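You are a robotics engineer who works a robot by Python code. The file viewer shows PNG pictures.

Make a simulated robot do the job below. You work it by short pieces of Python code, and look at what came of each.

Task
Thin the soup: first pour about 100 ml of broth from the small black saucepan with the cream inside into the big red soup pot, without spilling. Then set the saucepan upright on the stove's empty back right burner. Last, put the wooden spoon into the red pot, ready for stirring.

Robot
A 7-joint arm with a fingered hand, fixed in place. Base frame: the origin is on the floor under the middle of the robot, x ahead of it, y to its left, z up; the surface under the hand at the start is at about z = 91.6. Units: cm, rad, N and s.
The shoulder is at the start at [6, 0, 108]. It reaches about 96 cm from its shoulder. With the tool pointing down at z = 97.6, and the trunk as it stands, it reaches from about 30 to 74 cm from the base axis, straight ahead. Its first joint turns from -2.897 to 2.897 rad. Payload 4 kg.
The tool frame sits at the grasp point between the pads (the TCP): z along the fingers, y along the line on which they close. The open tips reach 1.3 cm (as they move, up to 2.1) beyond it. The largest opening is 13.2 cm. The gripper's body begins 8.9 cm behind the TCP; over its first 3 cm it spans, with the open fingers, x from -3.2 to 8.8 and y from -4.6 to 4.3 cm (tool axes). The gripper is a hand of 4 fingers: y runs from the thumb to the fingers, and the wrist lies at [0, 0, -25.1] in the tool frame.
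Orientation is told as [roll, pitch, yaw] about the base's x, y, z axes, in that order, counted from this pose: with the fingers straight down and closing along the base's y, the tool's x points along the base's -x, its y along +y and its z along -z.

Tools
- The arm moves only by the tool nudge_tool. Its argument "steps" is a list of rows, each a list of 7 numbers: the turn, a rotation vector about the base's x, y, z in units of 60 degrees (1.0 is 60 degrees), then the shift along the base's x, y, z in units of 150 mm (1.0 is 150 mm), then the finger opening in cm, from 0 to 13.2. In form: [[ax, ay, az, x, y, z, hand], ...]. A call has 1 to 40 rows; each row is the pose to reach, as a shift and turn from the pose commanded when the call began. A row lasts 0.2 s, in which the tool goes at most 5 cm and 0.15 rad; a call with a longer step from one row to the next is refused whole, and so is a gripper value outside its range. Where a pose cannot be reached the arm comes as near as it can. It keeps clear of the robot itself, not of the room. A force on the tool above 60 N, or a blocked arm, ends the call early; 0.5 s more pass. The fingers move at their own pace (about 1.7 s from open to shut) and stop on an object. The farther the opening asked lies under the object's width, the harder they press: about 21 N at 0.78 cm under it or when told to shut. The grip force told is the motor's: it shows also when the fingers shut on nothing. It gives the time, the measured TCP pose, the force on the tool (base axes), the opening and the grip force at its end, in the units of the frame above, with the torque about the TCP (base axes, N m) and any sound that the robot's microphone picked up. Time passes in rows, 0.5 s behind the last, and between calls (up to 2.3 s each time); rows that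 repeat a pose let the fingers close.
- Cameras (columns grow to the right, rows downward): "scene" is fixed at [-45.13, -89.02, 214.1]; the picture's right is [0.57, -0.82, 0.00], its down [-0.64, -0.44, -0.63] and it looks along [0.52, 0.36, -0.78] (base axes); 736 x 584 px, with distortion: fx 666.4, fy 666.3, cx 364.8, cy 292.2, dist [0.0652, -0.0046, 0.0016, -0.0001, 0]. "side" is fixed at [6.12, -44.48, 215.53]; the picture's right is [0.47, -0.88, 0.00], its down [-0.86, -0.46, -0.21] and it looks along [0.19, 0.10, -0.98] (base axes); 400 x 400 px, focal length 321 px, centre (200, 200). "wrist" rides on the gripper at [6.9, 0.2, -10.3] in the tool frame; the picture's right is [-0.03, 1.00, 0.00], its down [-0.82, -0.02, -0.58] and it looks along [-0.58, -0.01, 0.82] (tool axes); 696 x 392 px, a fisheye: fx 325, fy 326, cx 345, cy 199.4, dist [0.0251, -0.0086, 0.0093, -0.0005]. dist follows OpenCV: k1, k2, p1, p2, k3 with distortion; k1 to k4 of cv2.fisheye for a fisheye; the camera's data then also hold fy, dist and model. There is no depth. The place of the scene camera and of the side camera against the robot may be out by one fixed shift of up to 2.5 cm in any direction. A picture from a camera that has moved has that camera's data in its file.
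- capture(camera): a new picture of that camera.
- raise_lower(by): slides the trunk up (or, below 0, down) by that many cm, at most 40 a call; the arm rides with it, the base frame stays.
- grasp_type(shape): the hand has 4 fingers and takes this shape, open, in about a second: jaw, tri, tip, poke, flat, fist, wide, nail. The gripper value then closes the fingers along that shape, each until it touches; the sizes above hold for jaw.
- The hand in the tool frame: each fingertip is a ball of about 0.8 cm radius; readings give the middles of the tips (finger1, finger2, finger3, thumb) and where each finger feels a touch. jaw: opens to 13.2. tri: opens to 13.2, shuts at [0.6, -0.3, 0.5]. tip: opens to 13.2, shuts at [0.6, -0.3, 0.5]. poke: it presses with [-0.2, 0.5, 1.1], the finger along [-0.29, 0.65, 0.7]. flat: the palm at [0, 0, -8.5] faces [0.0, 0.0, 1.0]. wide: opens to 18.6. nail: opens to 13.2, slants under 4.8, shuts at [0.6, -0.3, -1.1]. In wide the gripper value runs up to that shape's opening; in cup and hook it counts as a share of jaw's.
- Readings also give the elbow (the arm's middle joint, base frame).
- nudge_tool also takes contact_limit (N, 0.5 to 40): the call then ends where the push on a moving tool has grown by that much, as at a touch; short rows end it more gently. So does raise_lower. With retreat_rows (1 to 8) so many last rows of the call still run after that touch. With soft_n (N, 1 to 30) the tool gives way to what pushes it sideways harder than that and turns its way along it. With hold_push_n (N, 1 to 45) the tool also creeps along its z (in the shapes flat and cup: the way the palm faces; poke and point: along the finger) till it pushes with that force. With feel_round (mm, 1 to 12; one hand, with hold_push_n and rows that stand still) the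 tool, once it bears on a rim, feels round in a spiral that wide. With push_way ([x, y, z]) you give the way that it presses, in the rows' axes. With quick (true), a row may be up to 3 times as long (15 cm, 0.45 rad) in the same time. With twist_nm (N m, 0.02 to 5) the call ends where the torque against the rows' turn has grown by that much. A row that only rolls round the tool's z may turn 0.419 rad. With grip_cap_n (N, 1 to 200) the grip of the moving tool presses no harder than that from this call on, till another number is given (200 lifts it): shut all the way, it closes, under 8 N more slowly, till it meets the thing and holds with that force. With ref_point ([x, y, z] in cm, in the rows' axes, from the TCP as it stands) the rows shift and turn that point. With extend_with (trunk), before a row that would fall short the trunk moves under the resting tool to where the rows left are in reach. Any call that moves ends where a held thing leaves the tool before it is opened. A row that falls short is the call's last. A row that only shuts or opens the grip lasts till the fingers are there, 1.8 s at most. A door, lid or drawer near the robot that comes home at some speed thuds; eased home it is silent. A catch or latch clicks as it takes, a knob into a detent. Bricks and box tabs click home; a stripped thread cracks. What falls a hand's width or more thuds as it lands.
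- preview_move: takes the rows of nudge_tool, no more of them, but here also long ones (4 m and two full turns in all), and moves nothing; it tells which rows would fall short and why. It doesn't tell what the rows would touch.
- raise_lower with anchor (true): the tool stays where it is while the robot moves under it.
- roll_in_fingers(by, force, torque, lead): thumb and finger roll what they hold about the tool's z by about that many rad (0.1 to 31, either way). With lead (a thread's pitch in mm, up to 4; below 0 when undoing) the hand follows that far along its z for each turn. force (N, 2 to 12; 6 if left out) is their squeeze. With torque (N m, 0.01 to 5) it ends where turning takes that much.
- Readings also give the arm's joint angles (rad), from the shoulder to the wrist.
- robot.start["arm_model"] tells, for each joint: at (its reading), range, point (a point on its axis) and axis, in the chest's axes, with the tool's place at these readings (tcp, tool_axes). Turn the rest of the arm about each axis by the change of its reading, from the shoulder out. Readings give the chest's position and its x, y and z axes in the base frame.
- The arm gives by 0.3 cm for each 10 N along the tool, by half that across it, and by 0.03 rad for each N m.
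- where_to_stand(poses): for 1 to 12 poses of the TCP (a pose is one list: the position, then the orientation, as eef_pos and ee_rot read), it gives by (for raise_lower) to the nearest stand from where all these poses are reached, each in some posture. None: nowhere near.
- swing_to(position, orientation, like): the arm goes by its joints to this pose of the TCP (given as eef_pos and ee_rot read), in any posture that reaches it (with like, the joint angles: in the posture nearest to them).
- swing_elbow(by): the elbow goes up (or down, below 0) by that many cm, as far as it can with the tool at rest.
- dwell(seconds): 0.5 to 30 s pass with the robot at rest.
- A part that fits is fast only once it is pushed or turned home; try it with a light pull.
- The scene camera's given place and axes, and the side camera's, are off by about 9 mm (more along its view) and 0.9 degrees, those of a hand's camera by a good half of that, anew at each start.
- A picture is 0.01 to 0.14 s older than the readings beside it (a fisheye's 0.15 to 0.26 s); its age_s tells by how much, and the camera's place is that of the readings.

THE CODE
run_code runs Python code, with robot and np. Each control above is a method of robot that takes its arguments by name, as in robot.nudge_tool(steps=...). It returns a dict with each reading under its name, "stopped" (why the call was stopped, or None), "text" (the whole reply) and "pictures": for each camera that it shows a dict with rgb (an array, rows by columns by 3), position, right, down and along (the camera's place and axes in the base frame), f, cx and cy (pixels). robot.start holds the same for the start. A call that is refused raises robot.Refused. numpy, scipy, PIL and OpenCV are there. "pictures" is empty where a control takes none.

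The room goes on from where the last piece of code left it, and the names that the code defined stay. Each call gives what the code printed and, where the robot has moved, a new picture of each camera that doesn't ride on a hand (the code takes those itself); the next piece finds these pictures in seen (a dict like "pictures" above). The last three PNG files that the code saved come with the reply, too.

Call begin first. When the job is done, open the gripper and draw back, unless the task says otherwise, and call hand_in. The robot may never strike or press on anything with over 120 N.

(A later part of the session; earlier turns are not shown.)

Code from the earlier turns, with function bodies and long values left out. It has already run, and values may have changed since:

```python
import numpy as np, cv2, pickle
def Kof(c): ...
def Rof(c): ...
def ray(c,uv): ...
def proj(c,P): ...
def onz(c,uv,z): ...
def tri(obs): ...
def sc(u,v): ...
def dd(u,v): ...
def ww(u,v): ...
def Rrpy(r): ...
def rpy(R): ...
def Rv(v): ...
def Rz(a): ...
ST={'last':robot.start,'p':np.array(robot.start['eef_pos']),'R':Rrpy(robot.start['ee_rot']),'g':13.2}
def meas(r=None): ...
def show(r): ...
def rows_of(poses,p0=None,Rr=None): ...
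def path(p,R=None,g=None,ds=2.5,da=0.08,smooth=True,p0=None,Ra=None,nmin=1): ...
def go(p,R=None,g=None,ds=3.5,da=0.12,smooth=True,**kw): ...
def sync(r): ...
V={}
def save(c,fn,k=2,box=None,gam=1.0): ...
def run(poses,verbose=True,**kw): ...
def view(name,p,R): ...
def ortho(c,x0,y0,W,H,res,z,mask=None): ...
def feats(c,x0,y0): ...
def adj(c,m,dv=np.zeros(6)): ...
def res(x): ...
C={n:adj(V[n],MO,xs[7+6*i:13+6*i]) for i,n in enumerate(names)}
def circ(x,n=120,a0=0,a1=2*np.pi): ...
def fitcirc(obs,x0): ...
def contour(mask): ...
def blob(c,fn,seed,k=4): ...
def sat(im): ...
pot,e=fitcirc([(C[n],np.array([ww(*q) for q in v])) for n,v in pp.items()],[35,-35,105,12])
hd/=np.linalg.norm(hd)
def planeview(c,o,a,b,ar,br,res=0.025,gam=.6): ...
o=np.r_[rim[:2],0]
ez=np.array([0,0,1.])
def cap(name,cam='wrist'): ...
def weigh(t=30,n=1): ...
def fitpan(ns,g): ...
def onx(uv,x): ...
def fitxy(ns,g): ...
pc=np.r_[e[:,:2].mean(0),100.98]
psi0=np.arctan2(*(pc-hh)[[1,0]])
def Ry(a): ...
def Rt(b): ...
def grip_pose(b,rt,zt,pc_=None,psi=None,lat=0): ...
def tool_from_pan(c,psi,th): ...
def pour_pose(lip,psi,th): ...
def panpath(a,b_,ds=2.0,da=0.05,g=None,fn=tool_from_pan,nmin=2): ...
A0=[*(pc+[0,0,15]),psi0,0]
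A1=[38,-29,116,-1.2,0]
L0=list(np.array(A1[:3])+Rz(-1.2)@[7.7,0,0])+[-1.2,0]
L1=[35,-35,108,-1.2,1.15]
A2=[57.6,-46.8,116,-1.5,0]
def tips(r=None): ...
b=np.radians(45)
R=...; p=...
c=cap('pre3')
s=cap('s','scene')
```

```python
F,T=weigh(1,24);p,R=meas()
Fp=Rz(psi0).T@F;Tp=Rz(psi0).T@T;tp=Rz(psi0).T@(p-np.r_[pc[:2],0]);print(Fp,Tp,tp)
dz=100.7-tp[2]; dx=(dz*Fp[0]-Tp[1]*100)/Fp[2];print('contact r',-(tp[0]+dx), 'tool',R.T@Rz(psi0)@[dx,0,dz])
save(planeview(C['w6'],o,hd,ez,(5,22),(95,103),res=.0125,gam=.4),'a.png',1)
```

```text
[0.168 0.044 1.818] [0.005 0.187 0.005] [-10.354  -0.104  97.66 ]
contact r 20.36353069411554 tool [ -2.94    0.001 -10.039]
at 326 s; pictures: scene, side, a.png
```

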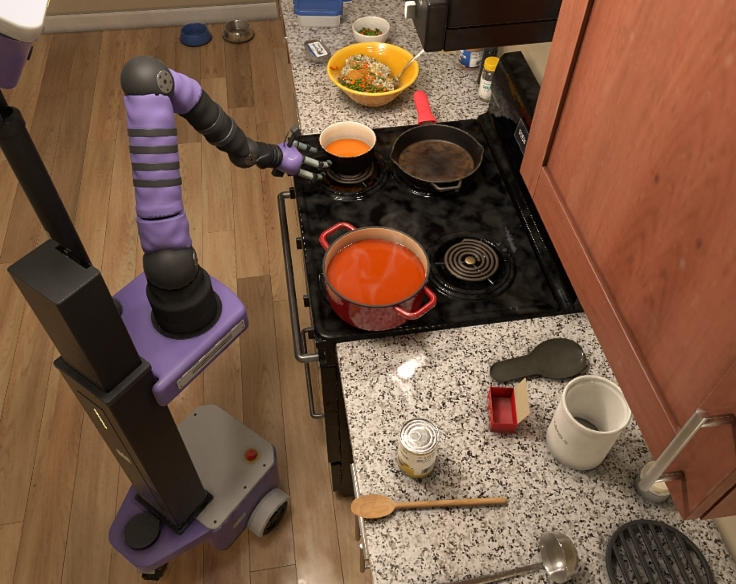

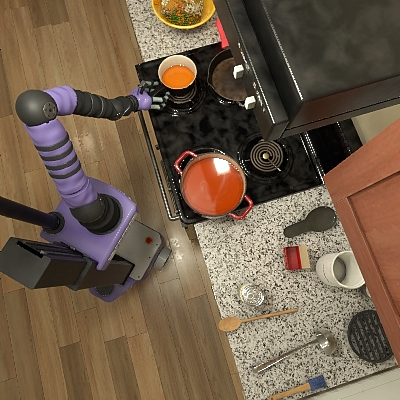

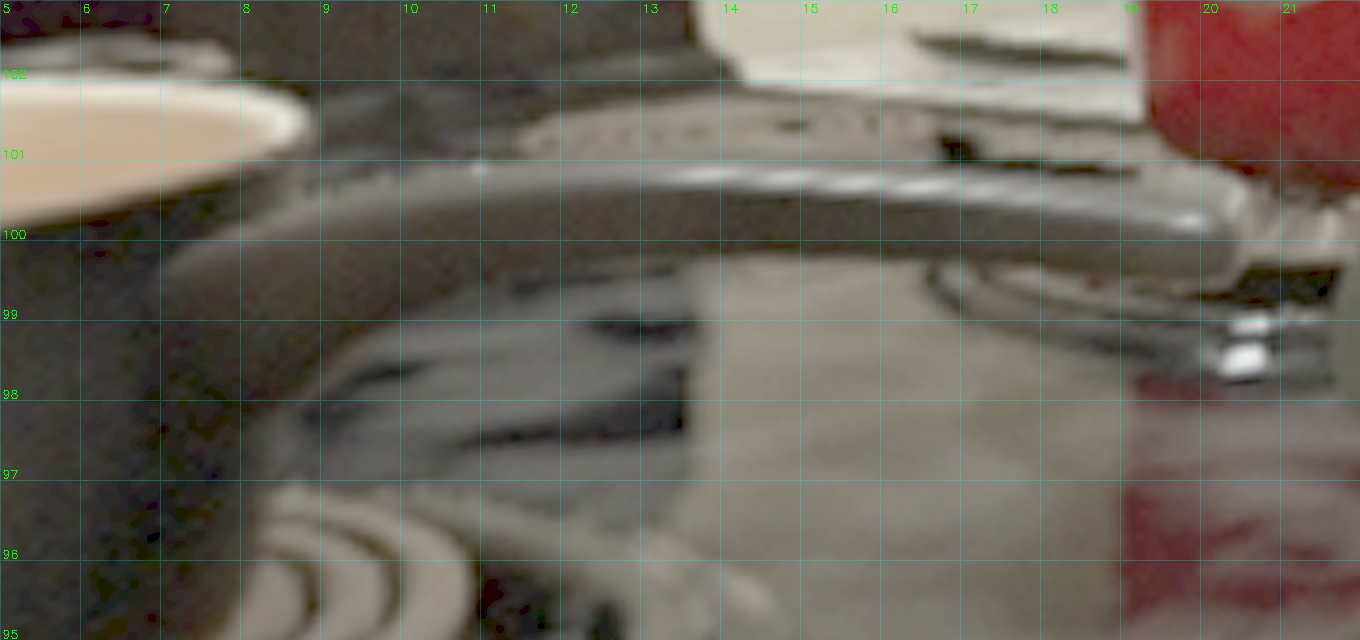

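```python
p,R=grip_pose(np.radians(51),9.05,98.9); run([(p,R,5.0)],verbose=False)
b=np.radians(52.5);p,R=grip_pose(b,8.5,98.5,lat=0.05)
go(p,R,5.0,ds=.3);print(weigh(3));tips()
run([(p,R,3.2)]*2,verbose=False)
r=run([(p,R,0.0)]*3);print(weigh(2));tips();print(ST['last']['fingertips'])
c=cap('g2');save(c,'a.png',gam=.6)
```

```text
t 328.3 pos [60.47, 3.17, 97.35] rot [0.004, 0.919, 2.855] F [-0.1, -0.5, -0.4] T [0.0, 0.01, 0.03] w 5.08 gf 0.1 stop None
   q [-0.785, 0.487, -0.632, 2.262, 0.581, -0.372, 1.555] elb [21.61, 12.8, 139.21]
(array([0.15, 0.12, 0.14]), array([-0.01,  0.02,  0.01]))
tips [[-8.6, -3.41, 98.44], [-10.79, -3.32, 95.67], [-10.76, 3.3, 95.61], [-8.61, 3.27, 98.44]]
  !! ['mean force: [0.08, -0.03, -0.07]']
  !! ['mean force: [-0.24, 0.19, -0.15]']
t 334.5 pos [60.46, 3.18, 97.33] rot [0.004, 0.919, 2.855] F [-0.5, 0.2, -0.6] T [-0.01, 0.0, 0.0] w 1.53 gf 11.7 stop None
   q [-0.785, 0.487, -0.632, 2.262, 0.581, -0.372, 1.555] elb [21.61, 12.8, 139.21]
(array([ 0.55,  0.45, -0.22]), array([-0.02,  0.01,  0.  ]))
tips [[-8.62, -1.49, 98.37], [-10.78, -0.35, 95.47], [-10.91, 0.47, 95.48], [-8.62, 1.79, 98.35]]
touch [[1.94, 1.26, 0.4], None, None, [1.88, -1.15, 0.42]] rel [[0.1, 0.38, 0.1], None, None, [0.08, -0.49, 0.06]]
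[[1.8, 1.64, 0.38], [-1.82, 0.49, 0.42], [-1.89, -0.33, 0.31], [1.78, -1.64, 0.39]]
at 337 s; pictures: scene, side, a.png
```

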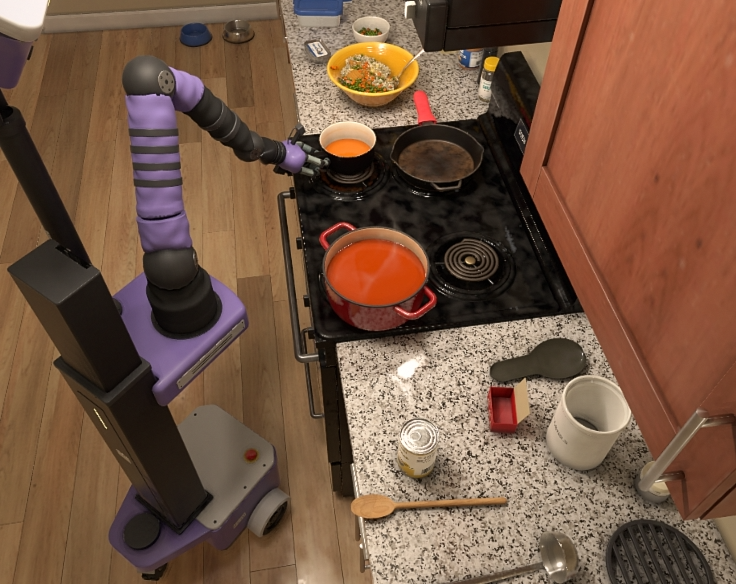

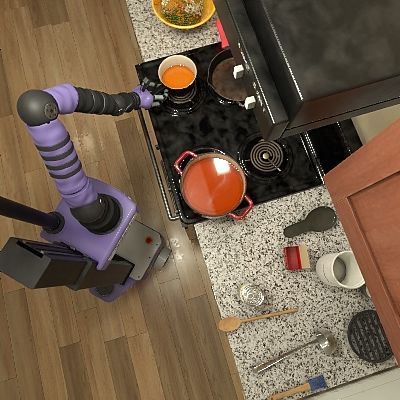

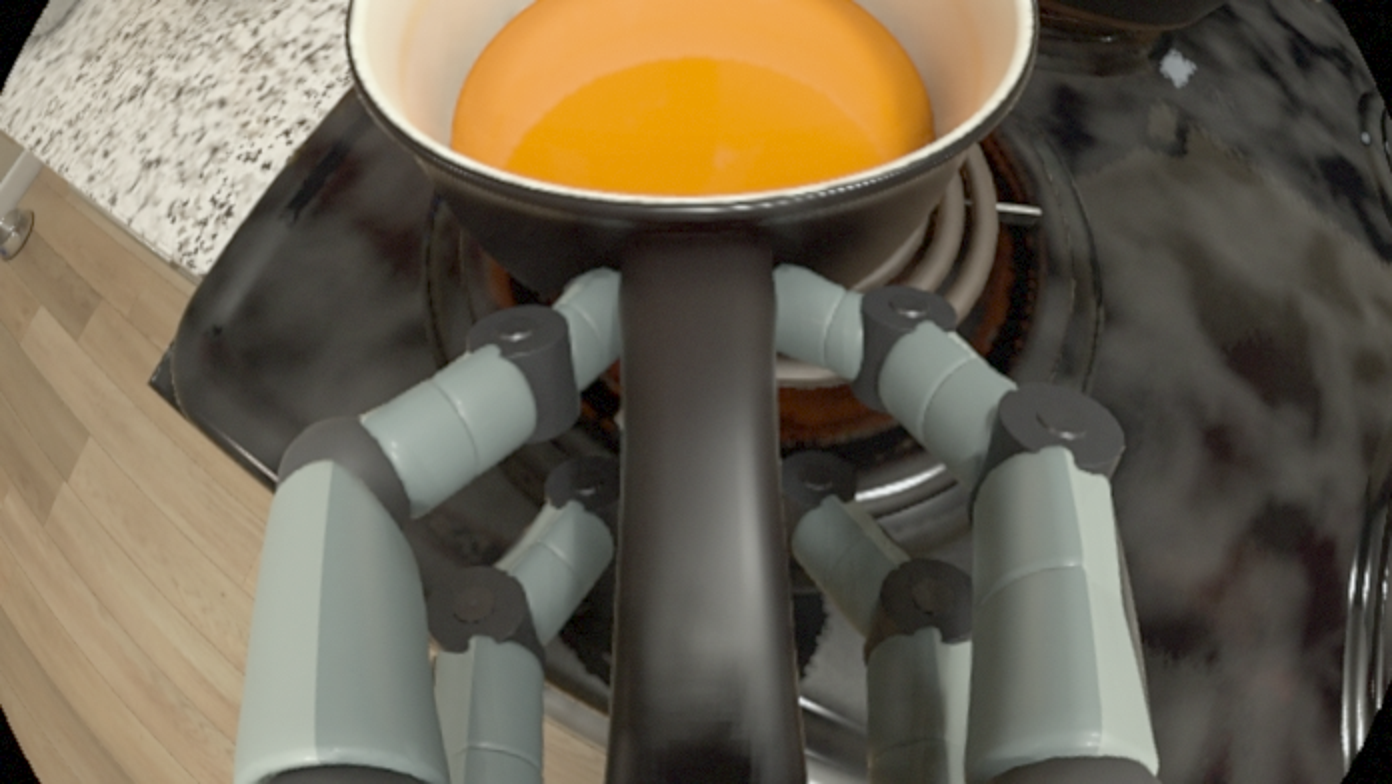

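```python
print(ST['last']['grasp_force'])
pG,RG=p.copy(),R.copy()
for dz in (0.2,0.4,0.6,0.8,1.0,1.2,1.5):
    r=run([(pG+[0,0,dz],RG,0.0)],verbose=False)
    if r.get('bad'): break
    F,T=weigh(1.5);L=ST['last']
    print(dz,Rz(psi0).T@F,Rz(psi0).T@T,L['eef_pos'],L['ee_rot'],L['grasp_force'],L['gripper_width']);tips()
    if abs(L['fingertips'][0][1]-L['fingertips'][3][1])<2.9: break
c=cap('g3');save(c,'a.png',gam=.6)
s=cap('s','scene');save(s,'b.png',7,box=(240,80,390,210),gam=.7)
```

```text
20.8
  !! ['touch: [[1.9, 1.26, 0.41], -, -, [1.84, -1.26, 0.36]]']
0.2 [ 0.732  0.132 -1.55 ] [-0.001  0.146  0.01 ] [60.59, 3.33, 97.5] [0.002, 0.915, 2.855] 21.4 1.39
tips [[-8.56, -1.65, 98.67], [-10.77, -0.37, 95.8], [-10.9, 0.45, 95.81], [-8.59, 1.76, 98.67]]
touch [[1.86, 1.31, 0.34], None, None, [1.92, -1.26, 0.34]] rel [[-0.03, 0.46, 0.1], None, None, [0.05, -0.38, 0.14]]
  !! ['touch: [[1.9, 1.32, 0.37], -, -, [1.86, -1.17, 0.39]]']
0.4 [-0.86   0.018 -4.28 ] [-0.006  0.196  0.   ] [60.63, 3.22, 97.74] [0.005, 0.91, 2.857] 22.0 1.39
tips [[-8.48, -1.75, 98.9], [-10.71, -0.47, 96.05], [-10.84, 0.35, 96.06], [-8.52, 1.66, 98.9]]
touch [[1.91, 1.21, 0.38], None, None, [1.96, -1.25, 0.36]] rel [[0.03, 0.56, 0.12], None, None, [0.09, -0.39, 0.16]]
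  !! ['touch: [[1.89, 1.27, 0.44], -, -, [1.86, -1.17, 0.34]]']
0.6 [ 0.238 -0.17  -5.26 ] [-0.017  0.339 -0.02 ] [60.6, 3.28, 97.84] [0.006, 0.908, 2.857] 20.7 1.39
tips [[-8.53, -1.7, 99.0], [-10.76, -0.42, 96.15], [-10.89, 0.4, 96.16], [-8.56, 1.71, 99.0]]
touch [[1.85, 1.28, 0.4], None, None, [1.91, -1.14, 0.48]] rel [[0.01, 0.49, 0.06], None, None, [0.15, -0.5, 0.05]]
  !! ['touch: [[1.83, 1.4, 0.36], -, -, [1.93, -1.23, 0.42]]']
0.8 [-0.233 -0.058 -6.02 ] [-0.015  0.475  0.02 ] [60.47, 3.22, 97.93] [0.002, 0.905, 2.857] 21.0 1.39
tips [[-8.63, -1.79, 99.08], [-10.87, -0.51, 96.24], [-11.0, 0.31, 96.25], [-8.67, 1.62, 99.09]]
touch [[1.98, 1.3, 0.45], None, None, [1.85, -1.18, 0.38]] rel [[0.13, 0.47, 0.13], None, None, [0.04, -0.46, 0.06]]
  !! ['touch: [[1.87, 1.32, 0.44], -, -, [1.87, -1.15, 0.44]]']
1.0 [ 0.179  0.24  -6.09 ] [-0.021  0.494  0.03 ] [60.51, 3.14, 98.15] [0.002, 0.903, 2.857] 20.8 1.4
tips [[-8.56, -1.86, 99.3], [-10.81, -0.58, 96.46], [-10.94, 0.24, 96.47], [-8.61, 1.55, 99.3]]
touch [[1.91, 1.26, 0.36], None, None, [1.88, -1.24, 0.34]] rel [[0.01, 0.51, 0.13], None, None, [0.02, -0.4, 0.11]]
  !! ['touch: [[1.9, 1.31, 0.38], -, -, [1.84, -1.23, 0.37]]']
1.2 [-0.1   -0.332 -6.46 ] [-0.014  0.507 -0.03 ] [60.5, 3.28, 98.54] [0.002, 0.903, 2.857] 21.4 1.4
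tips [[-8.61, -1.72, 99.69], [-10.86, -0.45, 96.85], [-10.99, 0.37, 96.86], [-8.66, 1.69, 99.69]]
touch [[1.88, 1.36, 0.36], None, None, [1.88, -1.17, 0.38]] rel [[-0.01, 0.41, 0.11], None, None, [0.05, -0.47, 0.09]]
  !! ['touch: [[1.95, 1.36, 0.46], -, -, [1.9, -1.2, 0.37]]']
1.5 [ 0.055  0.027 -6.14 ] [0.033 0.489 0.   ] [60.48, 3.18, 98.74] [0.002, 0.903, 2.857] 21.0 1.4
tips [[-8.6, -1.83, 99.89], [-10.85, -0.55, 97.05], [-10.98, 0.27, 97.06], [-8.65, 1.58, 99.89]]
touch [[1.86, 1.34, 0.47], None, None, [1.96, -1.22, 0.32]] rel [[0.07, 0.43, 0.02], None, None, [0.06, -0.42, 0.19]]
at 352 s; pictures: scene, side, a.png, b.png
```

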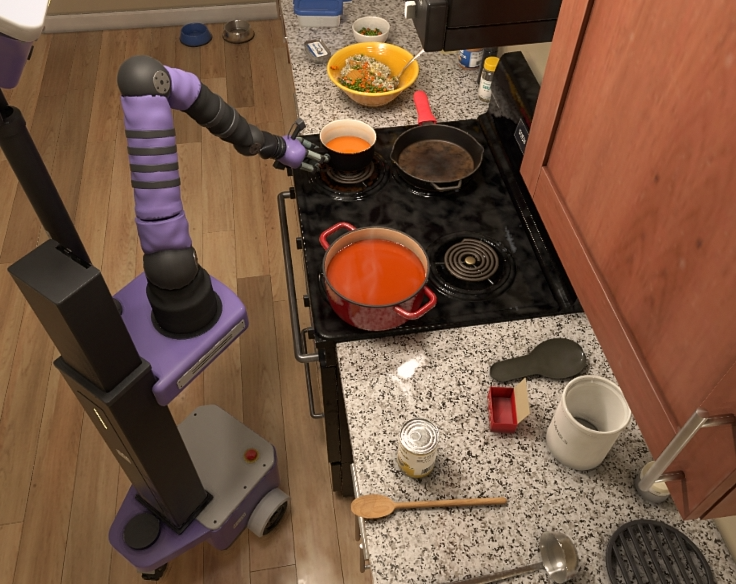

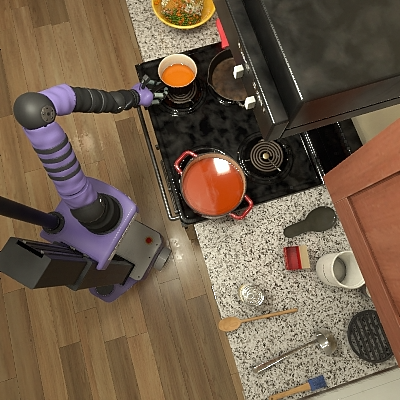

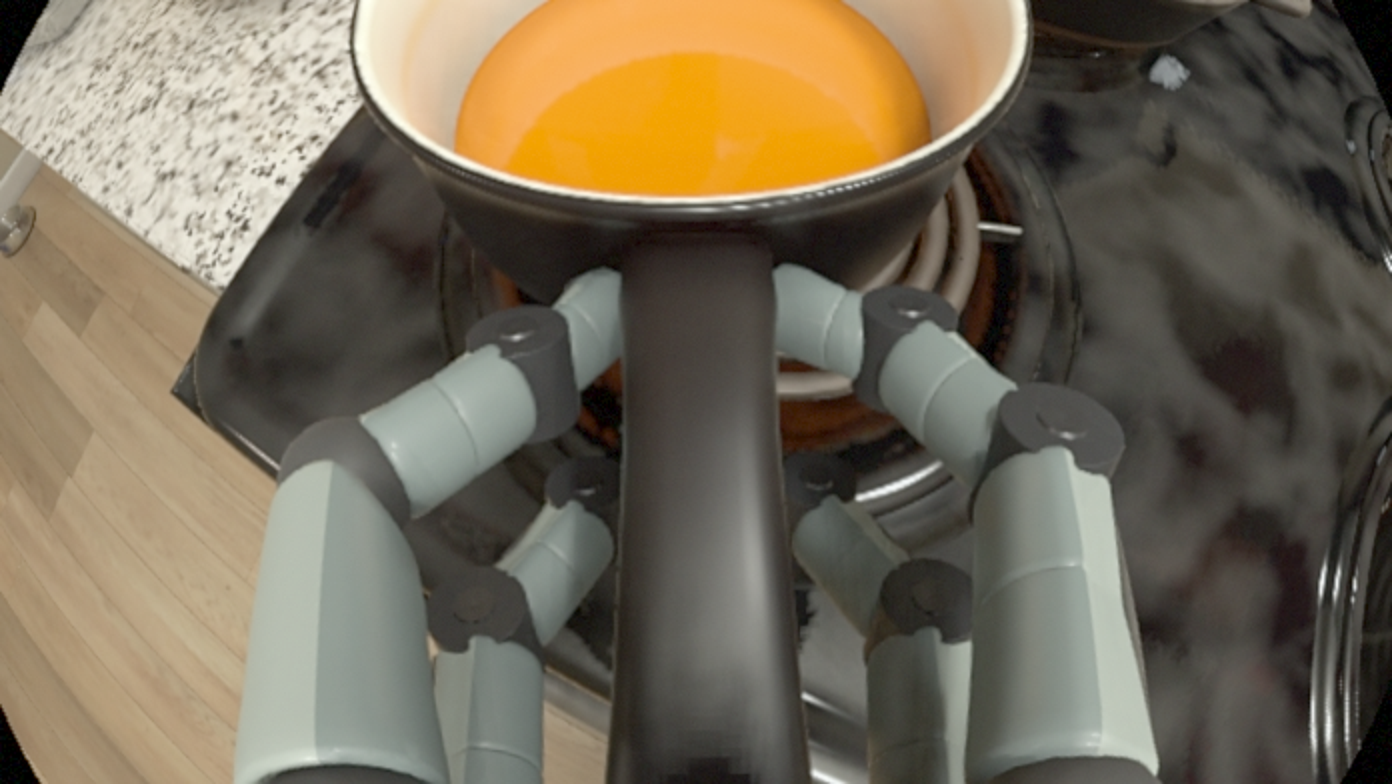

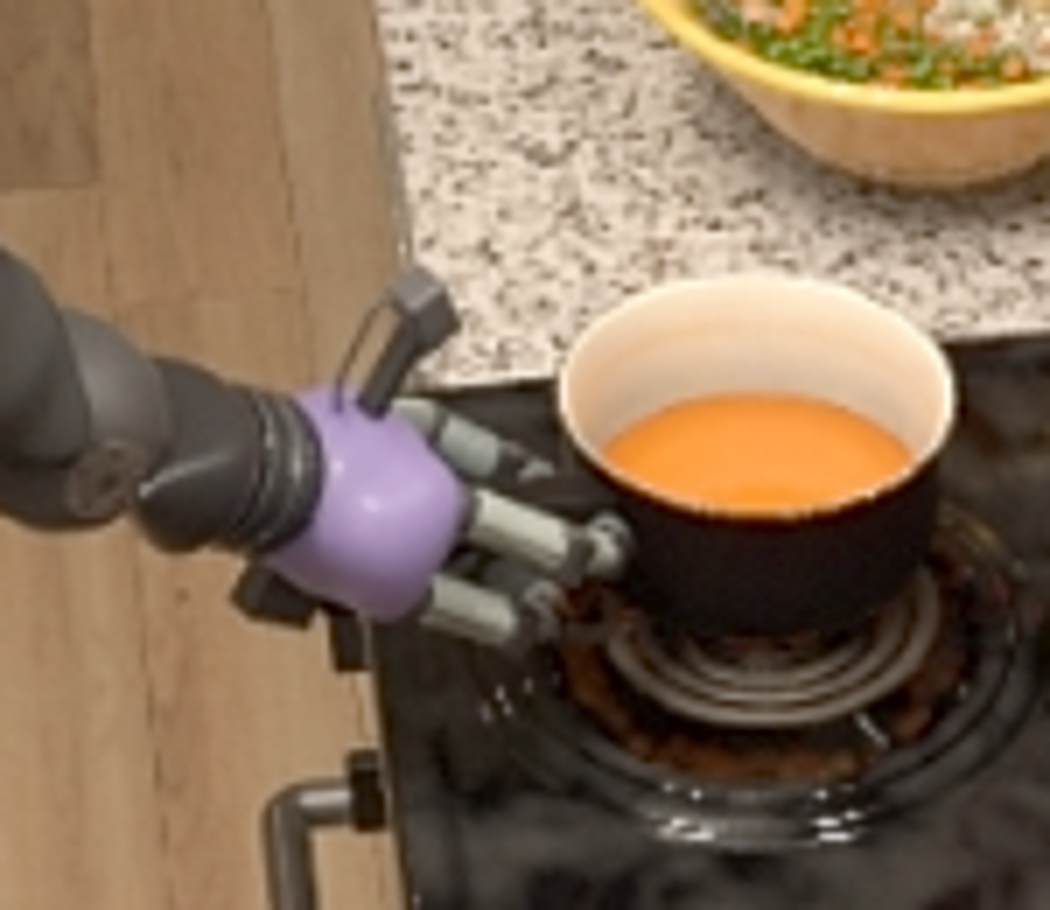

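```python
def edge_pts(c):
    # inner edge of the black lip (near side of the rim), sub-pixel, per column
    g=c['rgb'].astype(float)[...,2]*0+c['rgb'].astype(float).mean(2); P=[]
    for u in range(190,506,4):
        col=g[:135,u-1:u+2].mean(1); col=np.convolve(col,[.25,.5,.25],'same'); d=np.diff(col)
        ref=np.interp(u,EU,EV); lo=int(max(1,ref-12));hi=int(min(132,ref+12)); i=lo+np.argmin(d[lo:hi])
        den=d[i-1]-2*d[i]+d[i+1]; P.append((u,i+.5+(.5*(d[i-1]-d[i+1])/den if den else 0)))
    return np.array(P)
EU=[190,210,250,300,347,400,450,490,506];EV=[42,68,89,99,101,96,80,56,36]
E0=edge_pts(V['g2'])
def creep(name='t'):
    c=cap(name);e=edge_pts(c)-E0; return np.round([np.median(e[:12,1]),np.median(e[30:50,1]),np.median(e[-12:,1])],2)
print(creep())
Ws=[]
for i in range(4):
    F,T=weigh(30);Ws.append(F);print(F,T,creep(),ST['last']['fingertips'],ST['last']['grasp_force'])
W0_=np.mean(Ws,0);print(W0_)
save(V['t'],'a.png',gam=.6)
```

```text
[ 0.57 -0.04 -0.79]
[ 0.01 -0.04 -6.28] [ 0.15  0.52 -0.02] [-2.63 -0.8   1.27] [[1.8, 1.77, 0.43], [-1.82, 0.49, 0.42], [-1.89, -0.33, 0.31], [1.91, -1.67, 0.37]] 20.8
[ 0.    0.02 -6.33] [ 0.14  0.49 -0.01] [-0.02 -0.29 -0.86] [[1.8, 1.77, 0.43], [-1.82, 0.49, 0.42], [-1.89, -0.33, 0.31], [1.73, -1.69, 0.41]] 20.8
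[-0.05  0.   -6.34] [0.15 0.46 0.  ] [ 0.37 -0.26 -1.19] [[1.81, 1.7, 0.48], [-1.82, 0.49, 0.42], [-1.89, -0.33, 0.31], [1.73, -1.69, 0.41]] 20.8
[-0.08 -0.04 -6.32] [0.12 0.48 0.02] [ 0.39 -0.24 -1.23] [[1.81, 1.7, 0.48], [-1.82, 0.49, 0.42], [-1.89, -0.33, 0.31], [1.73, -1.69, 0.41]] 21.2
[-0.03  -0.015 -6.317]
at 472 s; pictures: scene, side, a.png
```

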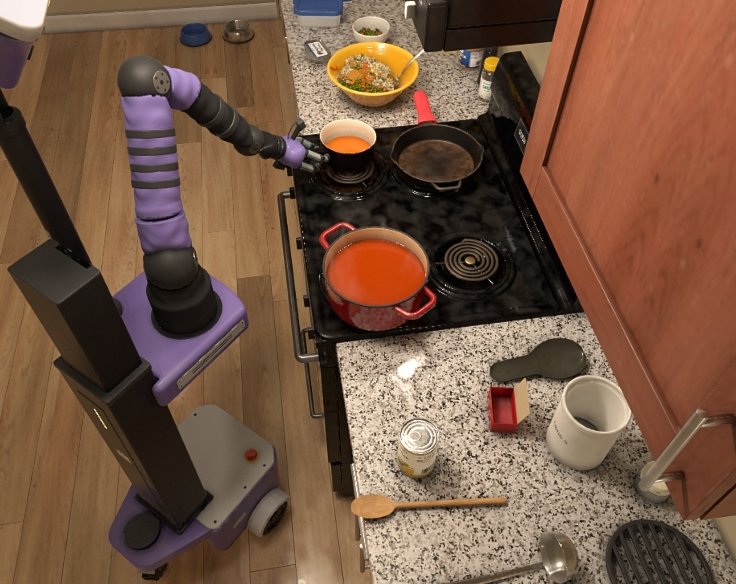

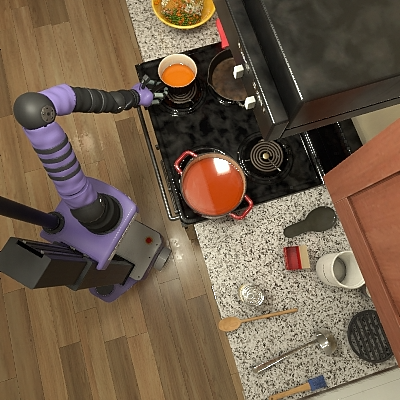

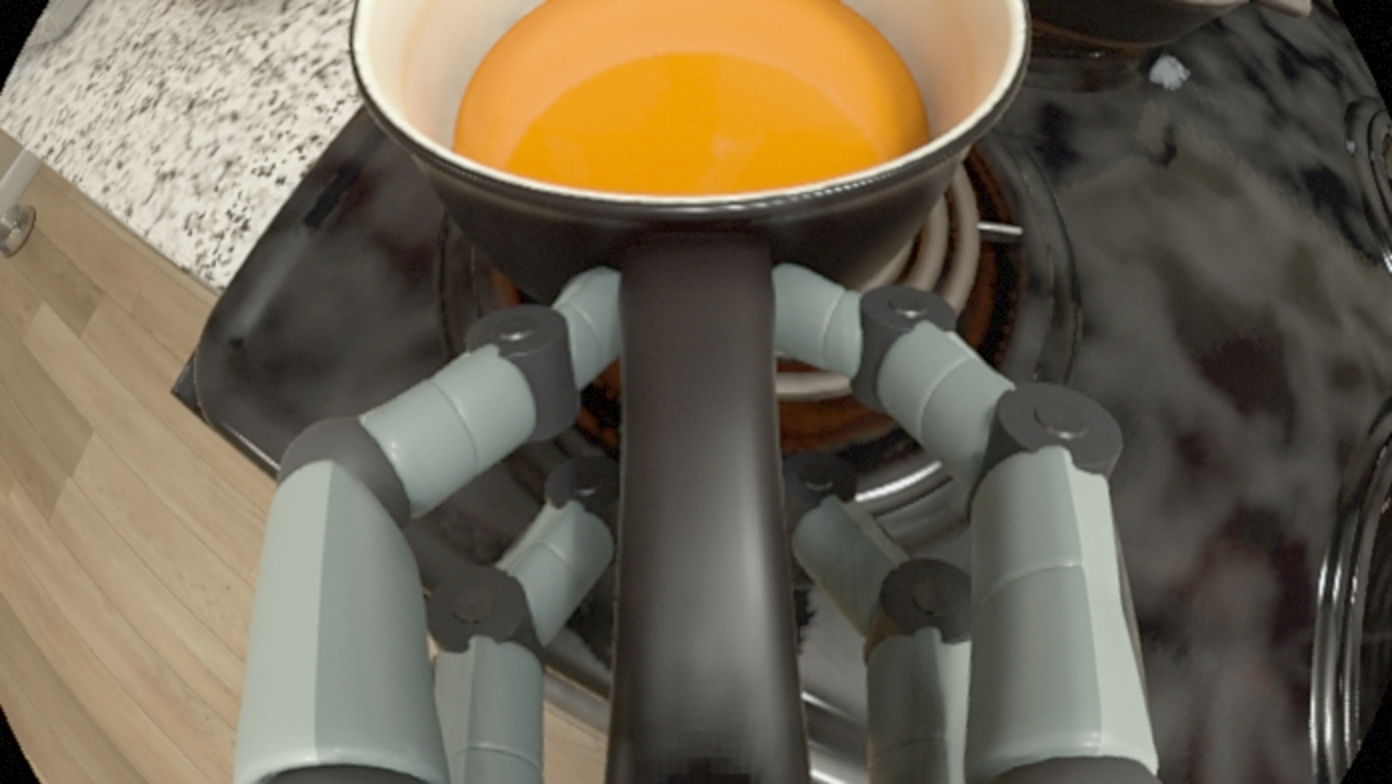

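```python
tloc=Rz(psi0).T@(pG-pc); b=np.radians(52.5)
def heel_pose(h,psi,th): Rp=Rz(psi)@Ry(th); return tool_from_pan(np.array(h)-Rp@[6.5,0,-7.6],psi,th)
h0=pc+Rz(psi0)@[6.5,0,-7.6]
H0=[*(h0+[0,0,1.5]),psi0,0];H1=[*(h0+[0,0,2.0]-Rz(psi0)@[1.5,0,0]),psi0,np.radians(30)]
r=run(panpath(H0,H1,1,.03,fn=heel_pose))
F,T=weigh(15);print(F,T,creep(),ST['last']['fingertips'],ST['last'].get('touch'))
save(V['t'],'a.png',gam=.6);s=cap('s','scene');save(s,'b.png',7,box=(260,50,410,200),gam=.7)
r=run(panpath(H1,H0,1,.03,fn=heel_pose))
F,T=weigh(5);print(F,T,creep(),ST['last']['fingertips'],ST['last'].get('touch'))
def panmodel(H=7.35,rc=1.7,Rb=6.95,Rtop=7.45,d=.08):
    x=np.arange(-8,8,d)+d/2;z=np.arange(0,H,d)+d/2;X,Z=np.meshgrid(x,z)
    Rr=Rb+(Rtop-Rb)*Z/H-np.where(Z<rc,rc-np.sqrt(np.clip(rc**2-(rc-Z)**2,0,None)),0)
    return X,Z-H,2*np.sqrt(np.clip(Rr**2-X**2,0,None))*d*d
X_,Z_,dV=panmodel()
def vol(th,lip=7.55): return dV[(-(X_-lip)*np.sin(th)+Z_*np.cos(th))<0].sum()
print('V0',dV[Z_<-5.61].sum());print([(a,int(vol(np.radians(a)))) for a in range(36,72,2)])
```

```text
!! ['touch: [[1.93, 1.4, 0.44], -, -, [1.86, -1.29, 0.58]]']
t 478.1 pos [63.14, 2.56, 107.15] rot [-0.004, 0.401, 2.854] F [-0.2, 0.5, -7.6] T [0.15, 0.47, 0.01] w 1.39 gf 20.5 stop None
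   q [-0.869, 0.579, -1.1, 1.665, 0.579, 0.836, 1.491] elb [22.52, 14.31, 138.26]
[ 0.08  0.1  -6.31] [ 0.16  0.45 -0.01] [-0.7  -1.11 -1.81] [[1.81, 1.7, 0.48], [-1.82, 0.49, 0.42], [-1.89, -0.33, 0.31], [1.73, -1.69, 0.41]] [[1.88, 1.37, 0.39], None, None, [1.9, -1.36, 0.48]]
  !! ['touch: [[1.88, 1.25, 0.46], -, -, [1.9, -1.32, 0.54]]']
t 499.2 pos [60.65, 3.16, 98.78] rot [-0.003, 0.917, 2.854] F [0.0, 0.3, -4.3] T [0.16, 0.5, 0.01] w 1.4 gf 20.6 stop None
   q [-0.82, 0.454, -0.674, 2.257, 0.604, -0.333, 1.515] elb [20.49, 12.22, 140.38]
[-0.16 -0.02 -6.4 ] [ 0.12  0.53 -0.04] [ 2.38 -0.01 -3.19] [[1.81, 1.7, 0.48], [-1.82, 0.49, 0.42], [-1.89, -0.33, 0.31], [1.73, -1.69, 0.41]] [[1.93, 1.34, 0.45], None, None, [1.97, -1.25, 0.5]]
V0 246.07876909252633
[(36, 343), (38, 310), (40, 279), (42, 252), (44, 226), (46, 203), (48, 182), (50, 162), (52, 144), (54, 128), (56, 113), (58, 98), (60, 85), (62, 73), (64, 62), (66, 52), (68, 43), (70, 35)]
at 504 s; pictures: scene, side, a.png, b.png
```

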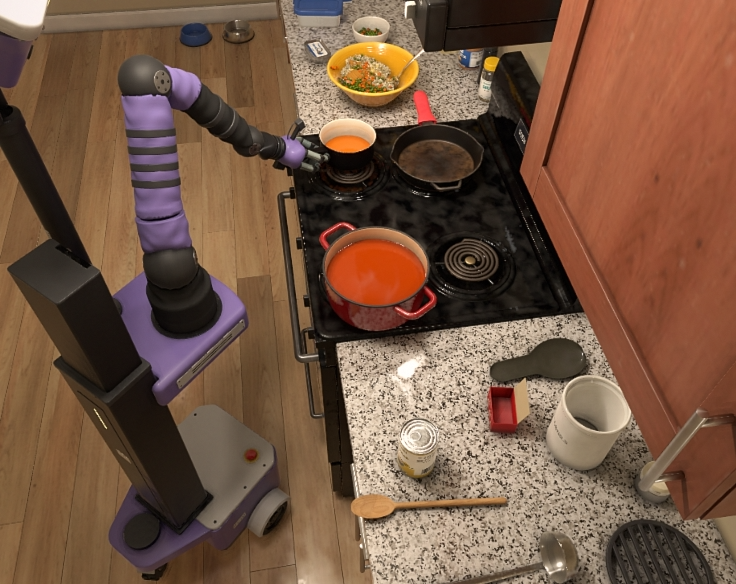

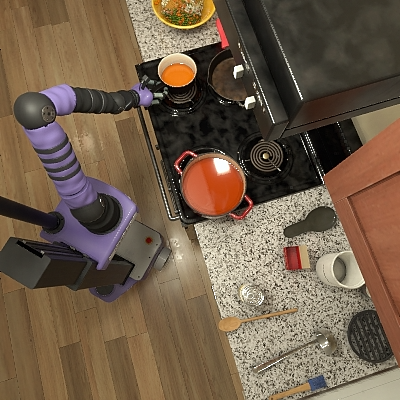

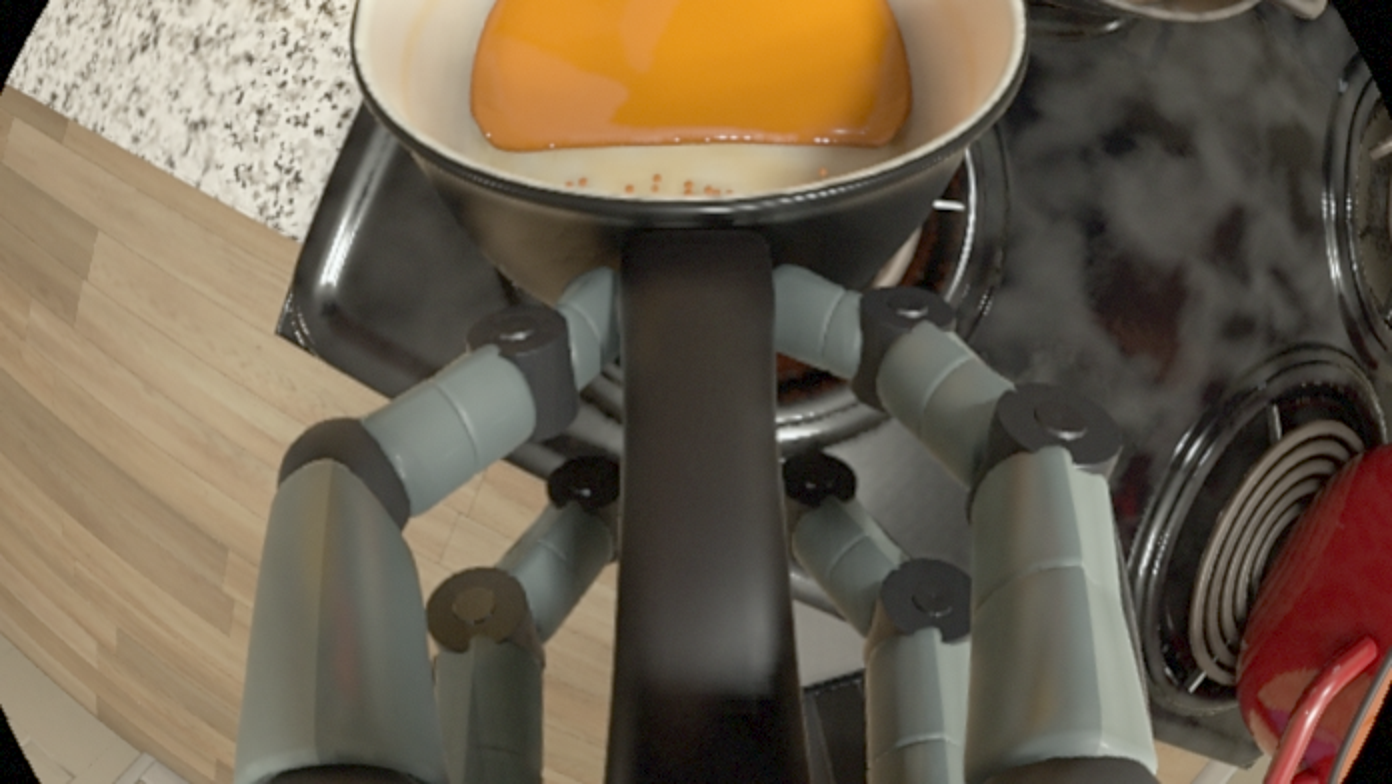

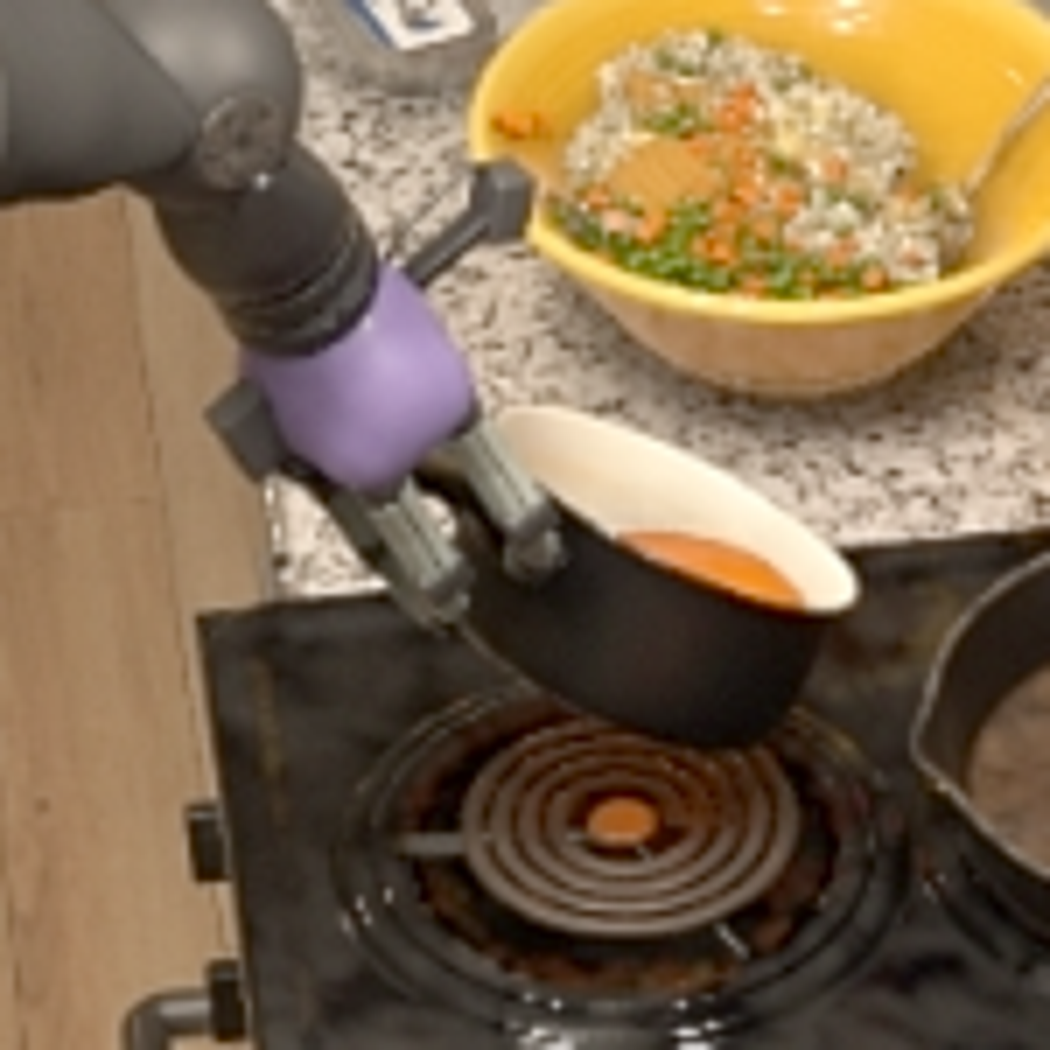

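```python
sp={'w8':[(630,398),(414,190),(851,210),(490,345),(780,352),(445,80)],'w7':[(238,215),(430,428),(540,400),(262,115)],'w0':[(219,70),(350,222),(270,187),(450,180)],'w9':[(1210,108),(1300,65)]}
soup,e=fitcirc([(C[n],np.array([ww(*q) for q in v])) for n,v in sp.items()],[34.4,-34.6,101,11]);print('soup',soup,e)
PS=-1.8
B0=[*(pc+[0,0,1.5]),psi0,0];B1=[*(pc+[-1,-1,14]),psi0,0]
fw=Rz(PS)@[1,0,0]
lipxy=pot[:2]+fw[:2]*1.5
B2=[*(lipxy-7.7*fw[:2]),115,PS,0]
r=run(panpath(B0,B1,1.0,.03));print(creep())
if not r.get('bad'):
    r=run(panpath(B1,B2,1.7,.06));print(creep())
if not r.get('bad'):
    L0=[*lipxy,115,PS,0];L1=[*lipxy,110.5,PS,np.radians(34)]
    r=run(panpath(L0,L1,1,.03,fn=pour_pose));print(weigh(10),creep())
save(V['t'],'a.png',gam=.7);s=cap('s','scene');save(s,'b.png',5,box=(280,130,490,350));s=cap('d','side');save(s,'c.png',8,box=(150,110,280,240))
```

```text
soup [ 34.307 -34.539 101.387  11.133] 0.05646564832876971
  !! ['touch: [[1.89, 1.29, 0.38], -, -, [1.88, -1.3, 0.5]]']
t 508.6 pos [59.5, 2.22, 111.58] rot [-0.003, 0.917, 2.854] F [0.2, 0.3, -5.7] T [0.15, 0.54, 0.02] w 1.4 gf 21.3 stop None
   q [-1.464, 0.45, -1.508, 2.159, 0.908, 0.113, 1.171] elb [11.46, 15.63, 141.32]
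[ 2.8   0.12 -3.74]
  !! ['touch: [[1.85, 1.23, 0.35], -, -, [1.97, -1.27, 0.5]]']
  !! ['touch: [[1.95, 1.29, 0.41], -, -, [1.9, -1.39, 0.5]]']
t 517.8 pos [38.09, -18.72, 111.62] rot [0.007, 0.919, 1.346] F [-0.4, 0.0, -6.1] T [0.5, -0.15, 0.01] w 1.38 gf 21.5 stop None
   q [-1.016, 1.374, -2.009, 2.11, 0.62, 1.075, 2.25] elb [27.74, 28.52, 117.2]
[ 1.51  0.   -3.48]
  !! ['touch: [[1.94, 1.27, 0.42], -, -, [1.87, -1.32, 0.52]]']
t 525.4 pos [37.87, -19.93, 117.54] rot [-0.007, 0.329, 1.339] F [0.0, 0.1, -5.9] T [0.44, -0.11, 0.02] w 1.36 gf 21.1 stop None
   q [-0.829, 0.867, -2.033, 1.833, 0.597, 1.45, 2.124] elb [27.07, 17.52, 133.32]
(array([ 0.04,  0.11, -6.33]), array([ 0.41, -0.07, -0.02])) [-3.  -1.7 -1.9]
at 535 s; pictures: scene, side, a.png, b.png, c.png
```

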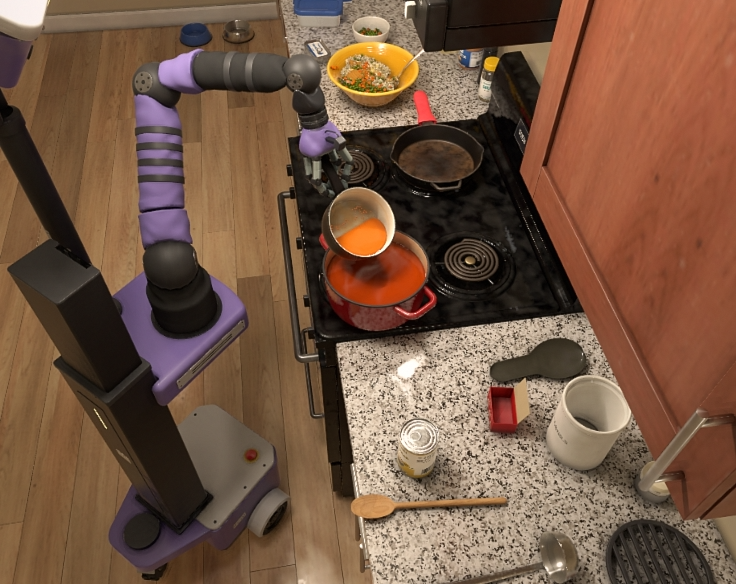

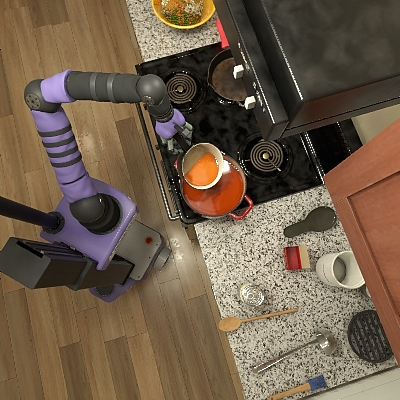

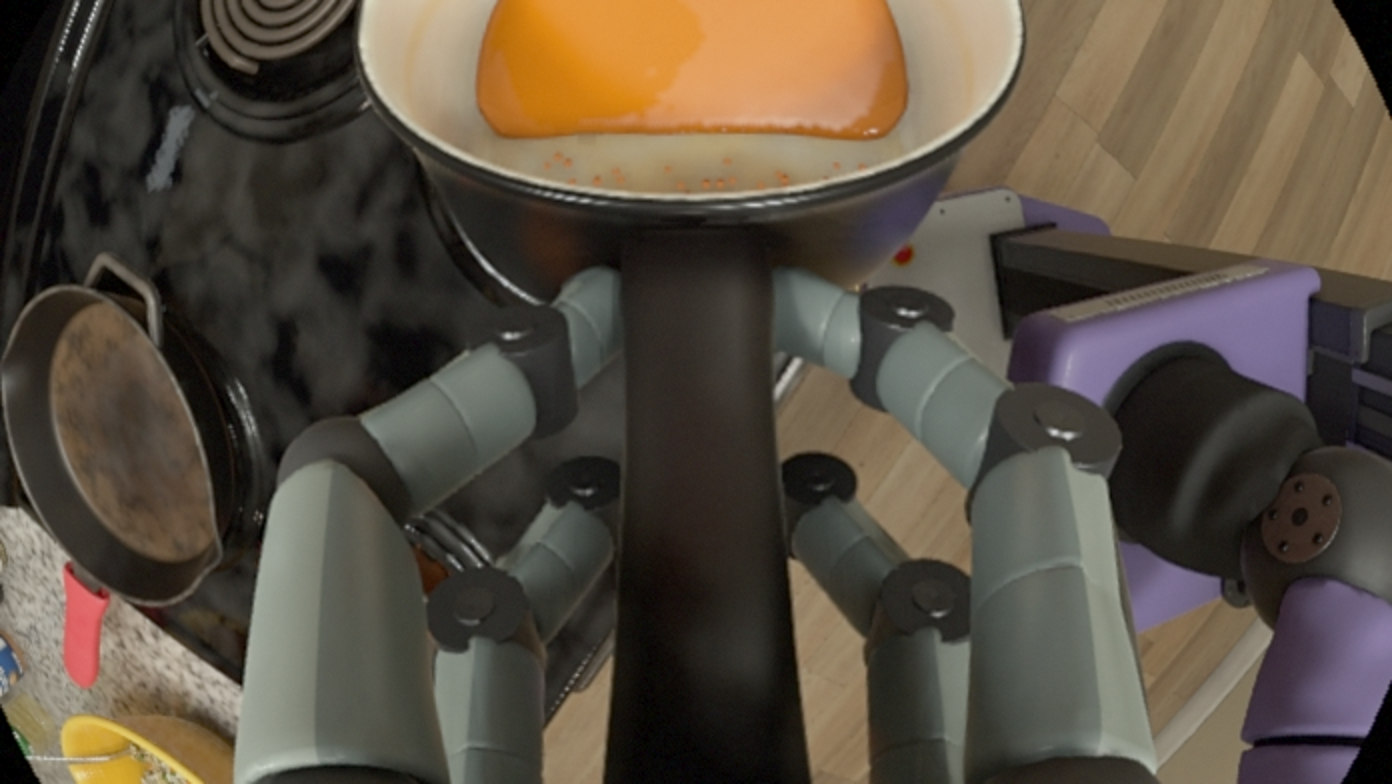

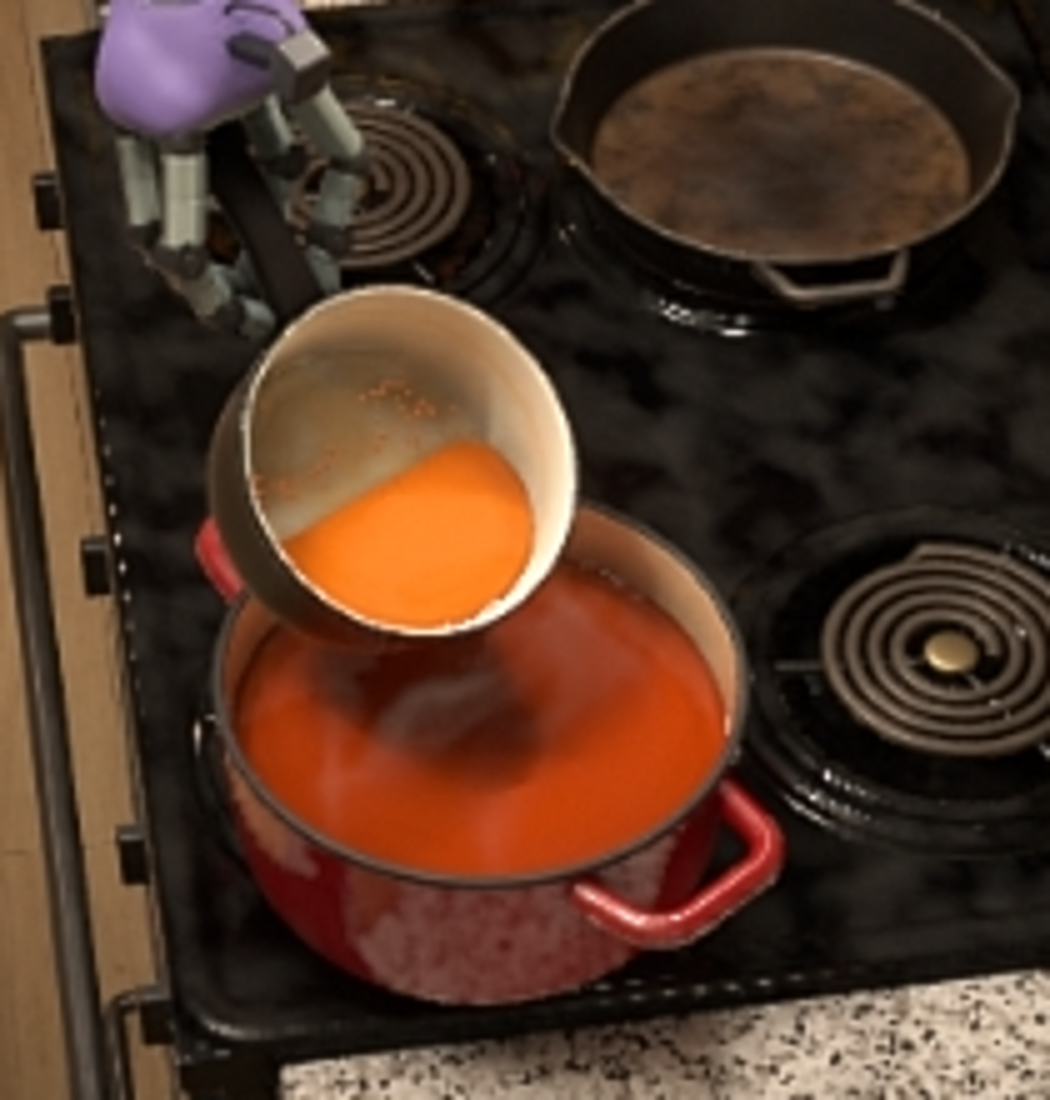

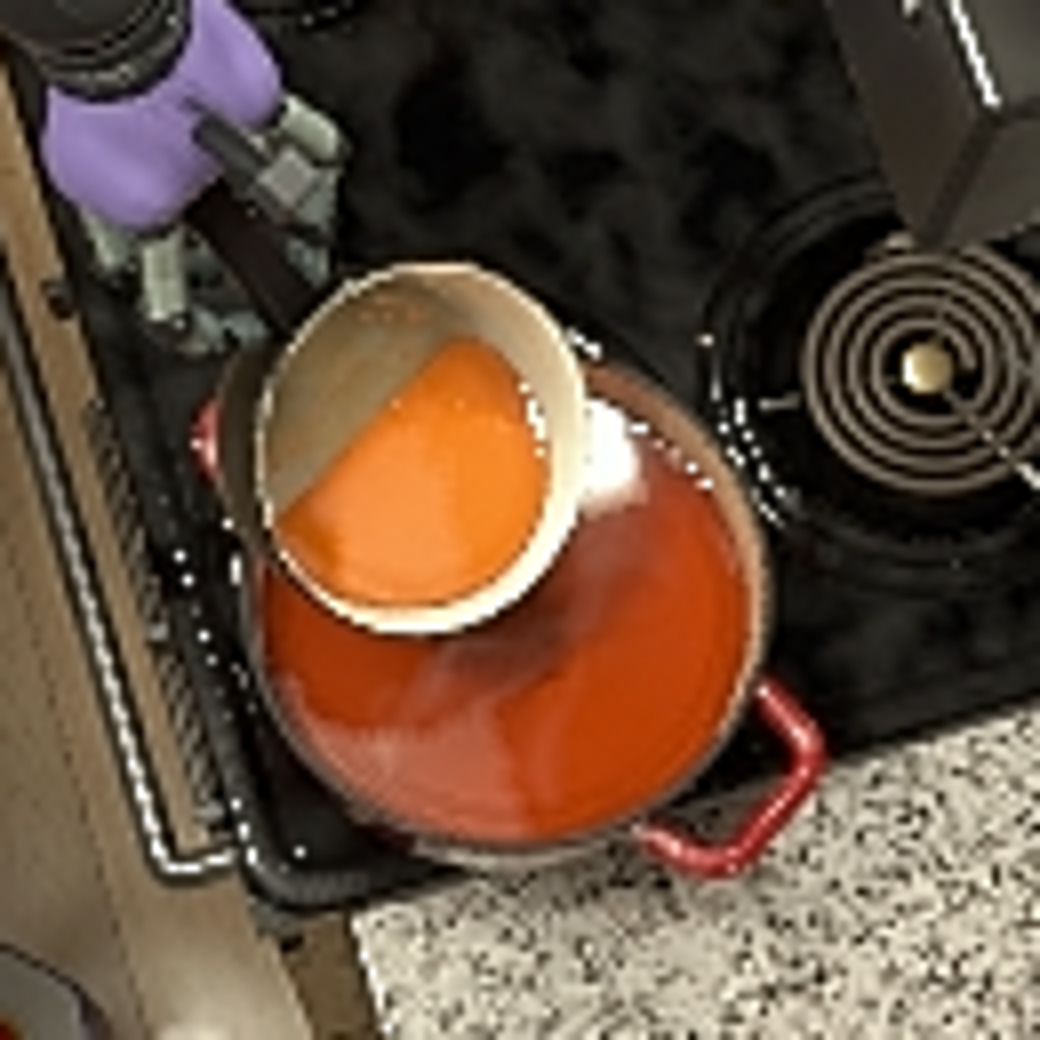

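```python
Lc=L1
def tilt(deg,z,da=0.015):
    global Lc
    L=[*lipxy,z,PS,np.radians(deg)]
    r=run(panpath(Lc,L,1,da,fn=pour_pose),verbose=False); Lc=L; return r
def poured(t=10):
    F,T=weigh(t); ml=(F[2]-W0_[2])/9.81*1000; print('tilt %.1f rot'%np.degrees(Lc[4]),ST['last']['ee_rot'],'F',F,'poured %.0f g'%ml,'creep',creep(),ST['last']['fingertips'][0],ST['last']['fingertips'][3]); return ml
tilt(40,109.7);poured(4)
tilt(46,109.2)
s=cap('s','scene');save(s,'b.png',5,box=(280,130,490,350))
poured(4);poured(10)
save(V['t'],'a.png',gam=.7);s=cap('s','scene');save(s,'c.png',5,box=(280,130,490,350))
```

```text
!! ['touch: [[1.86, 1.3, 0.56], -, -, [1.97, -1.31, 0.52]]']
tilt 40.0 rot [0.004, 0.226, 1.34] F [-0.02 -0.03 -6.32] poured -0 g creep [-1.09 -1.24 -3.6 ] [1.79, 1.71, 0.54] [1.76, -1.66, 0.55]
  !! ['touch: [[1.93, 1.25, 0.57], -, -, [1.9, -1.29, 0.46]]']
tilt 46.0 rot [0.001, 0.12, 1.341] F [ 0.08  0.04 -6.34] poured -2 g creep [-1.03 -1.5  -4.  ] [1.79, 1.71, 0.54] [1.76, -1.66, 0.55]
tilt 46.0 rot [0.001, 0.12, 1.341] F [ 0.01  0.05 -6.14] poured 18 g creep [-1.03 -1.52 -3.99] [1.79, 1.71, 0.54] [1.76, -1.66, 0.55]
at 560 s; pictures: scene, side, b.png, a.png, c.png
```

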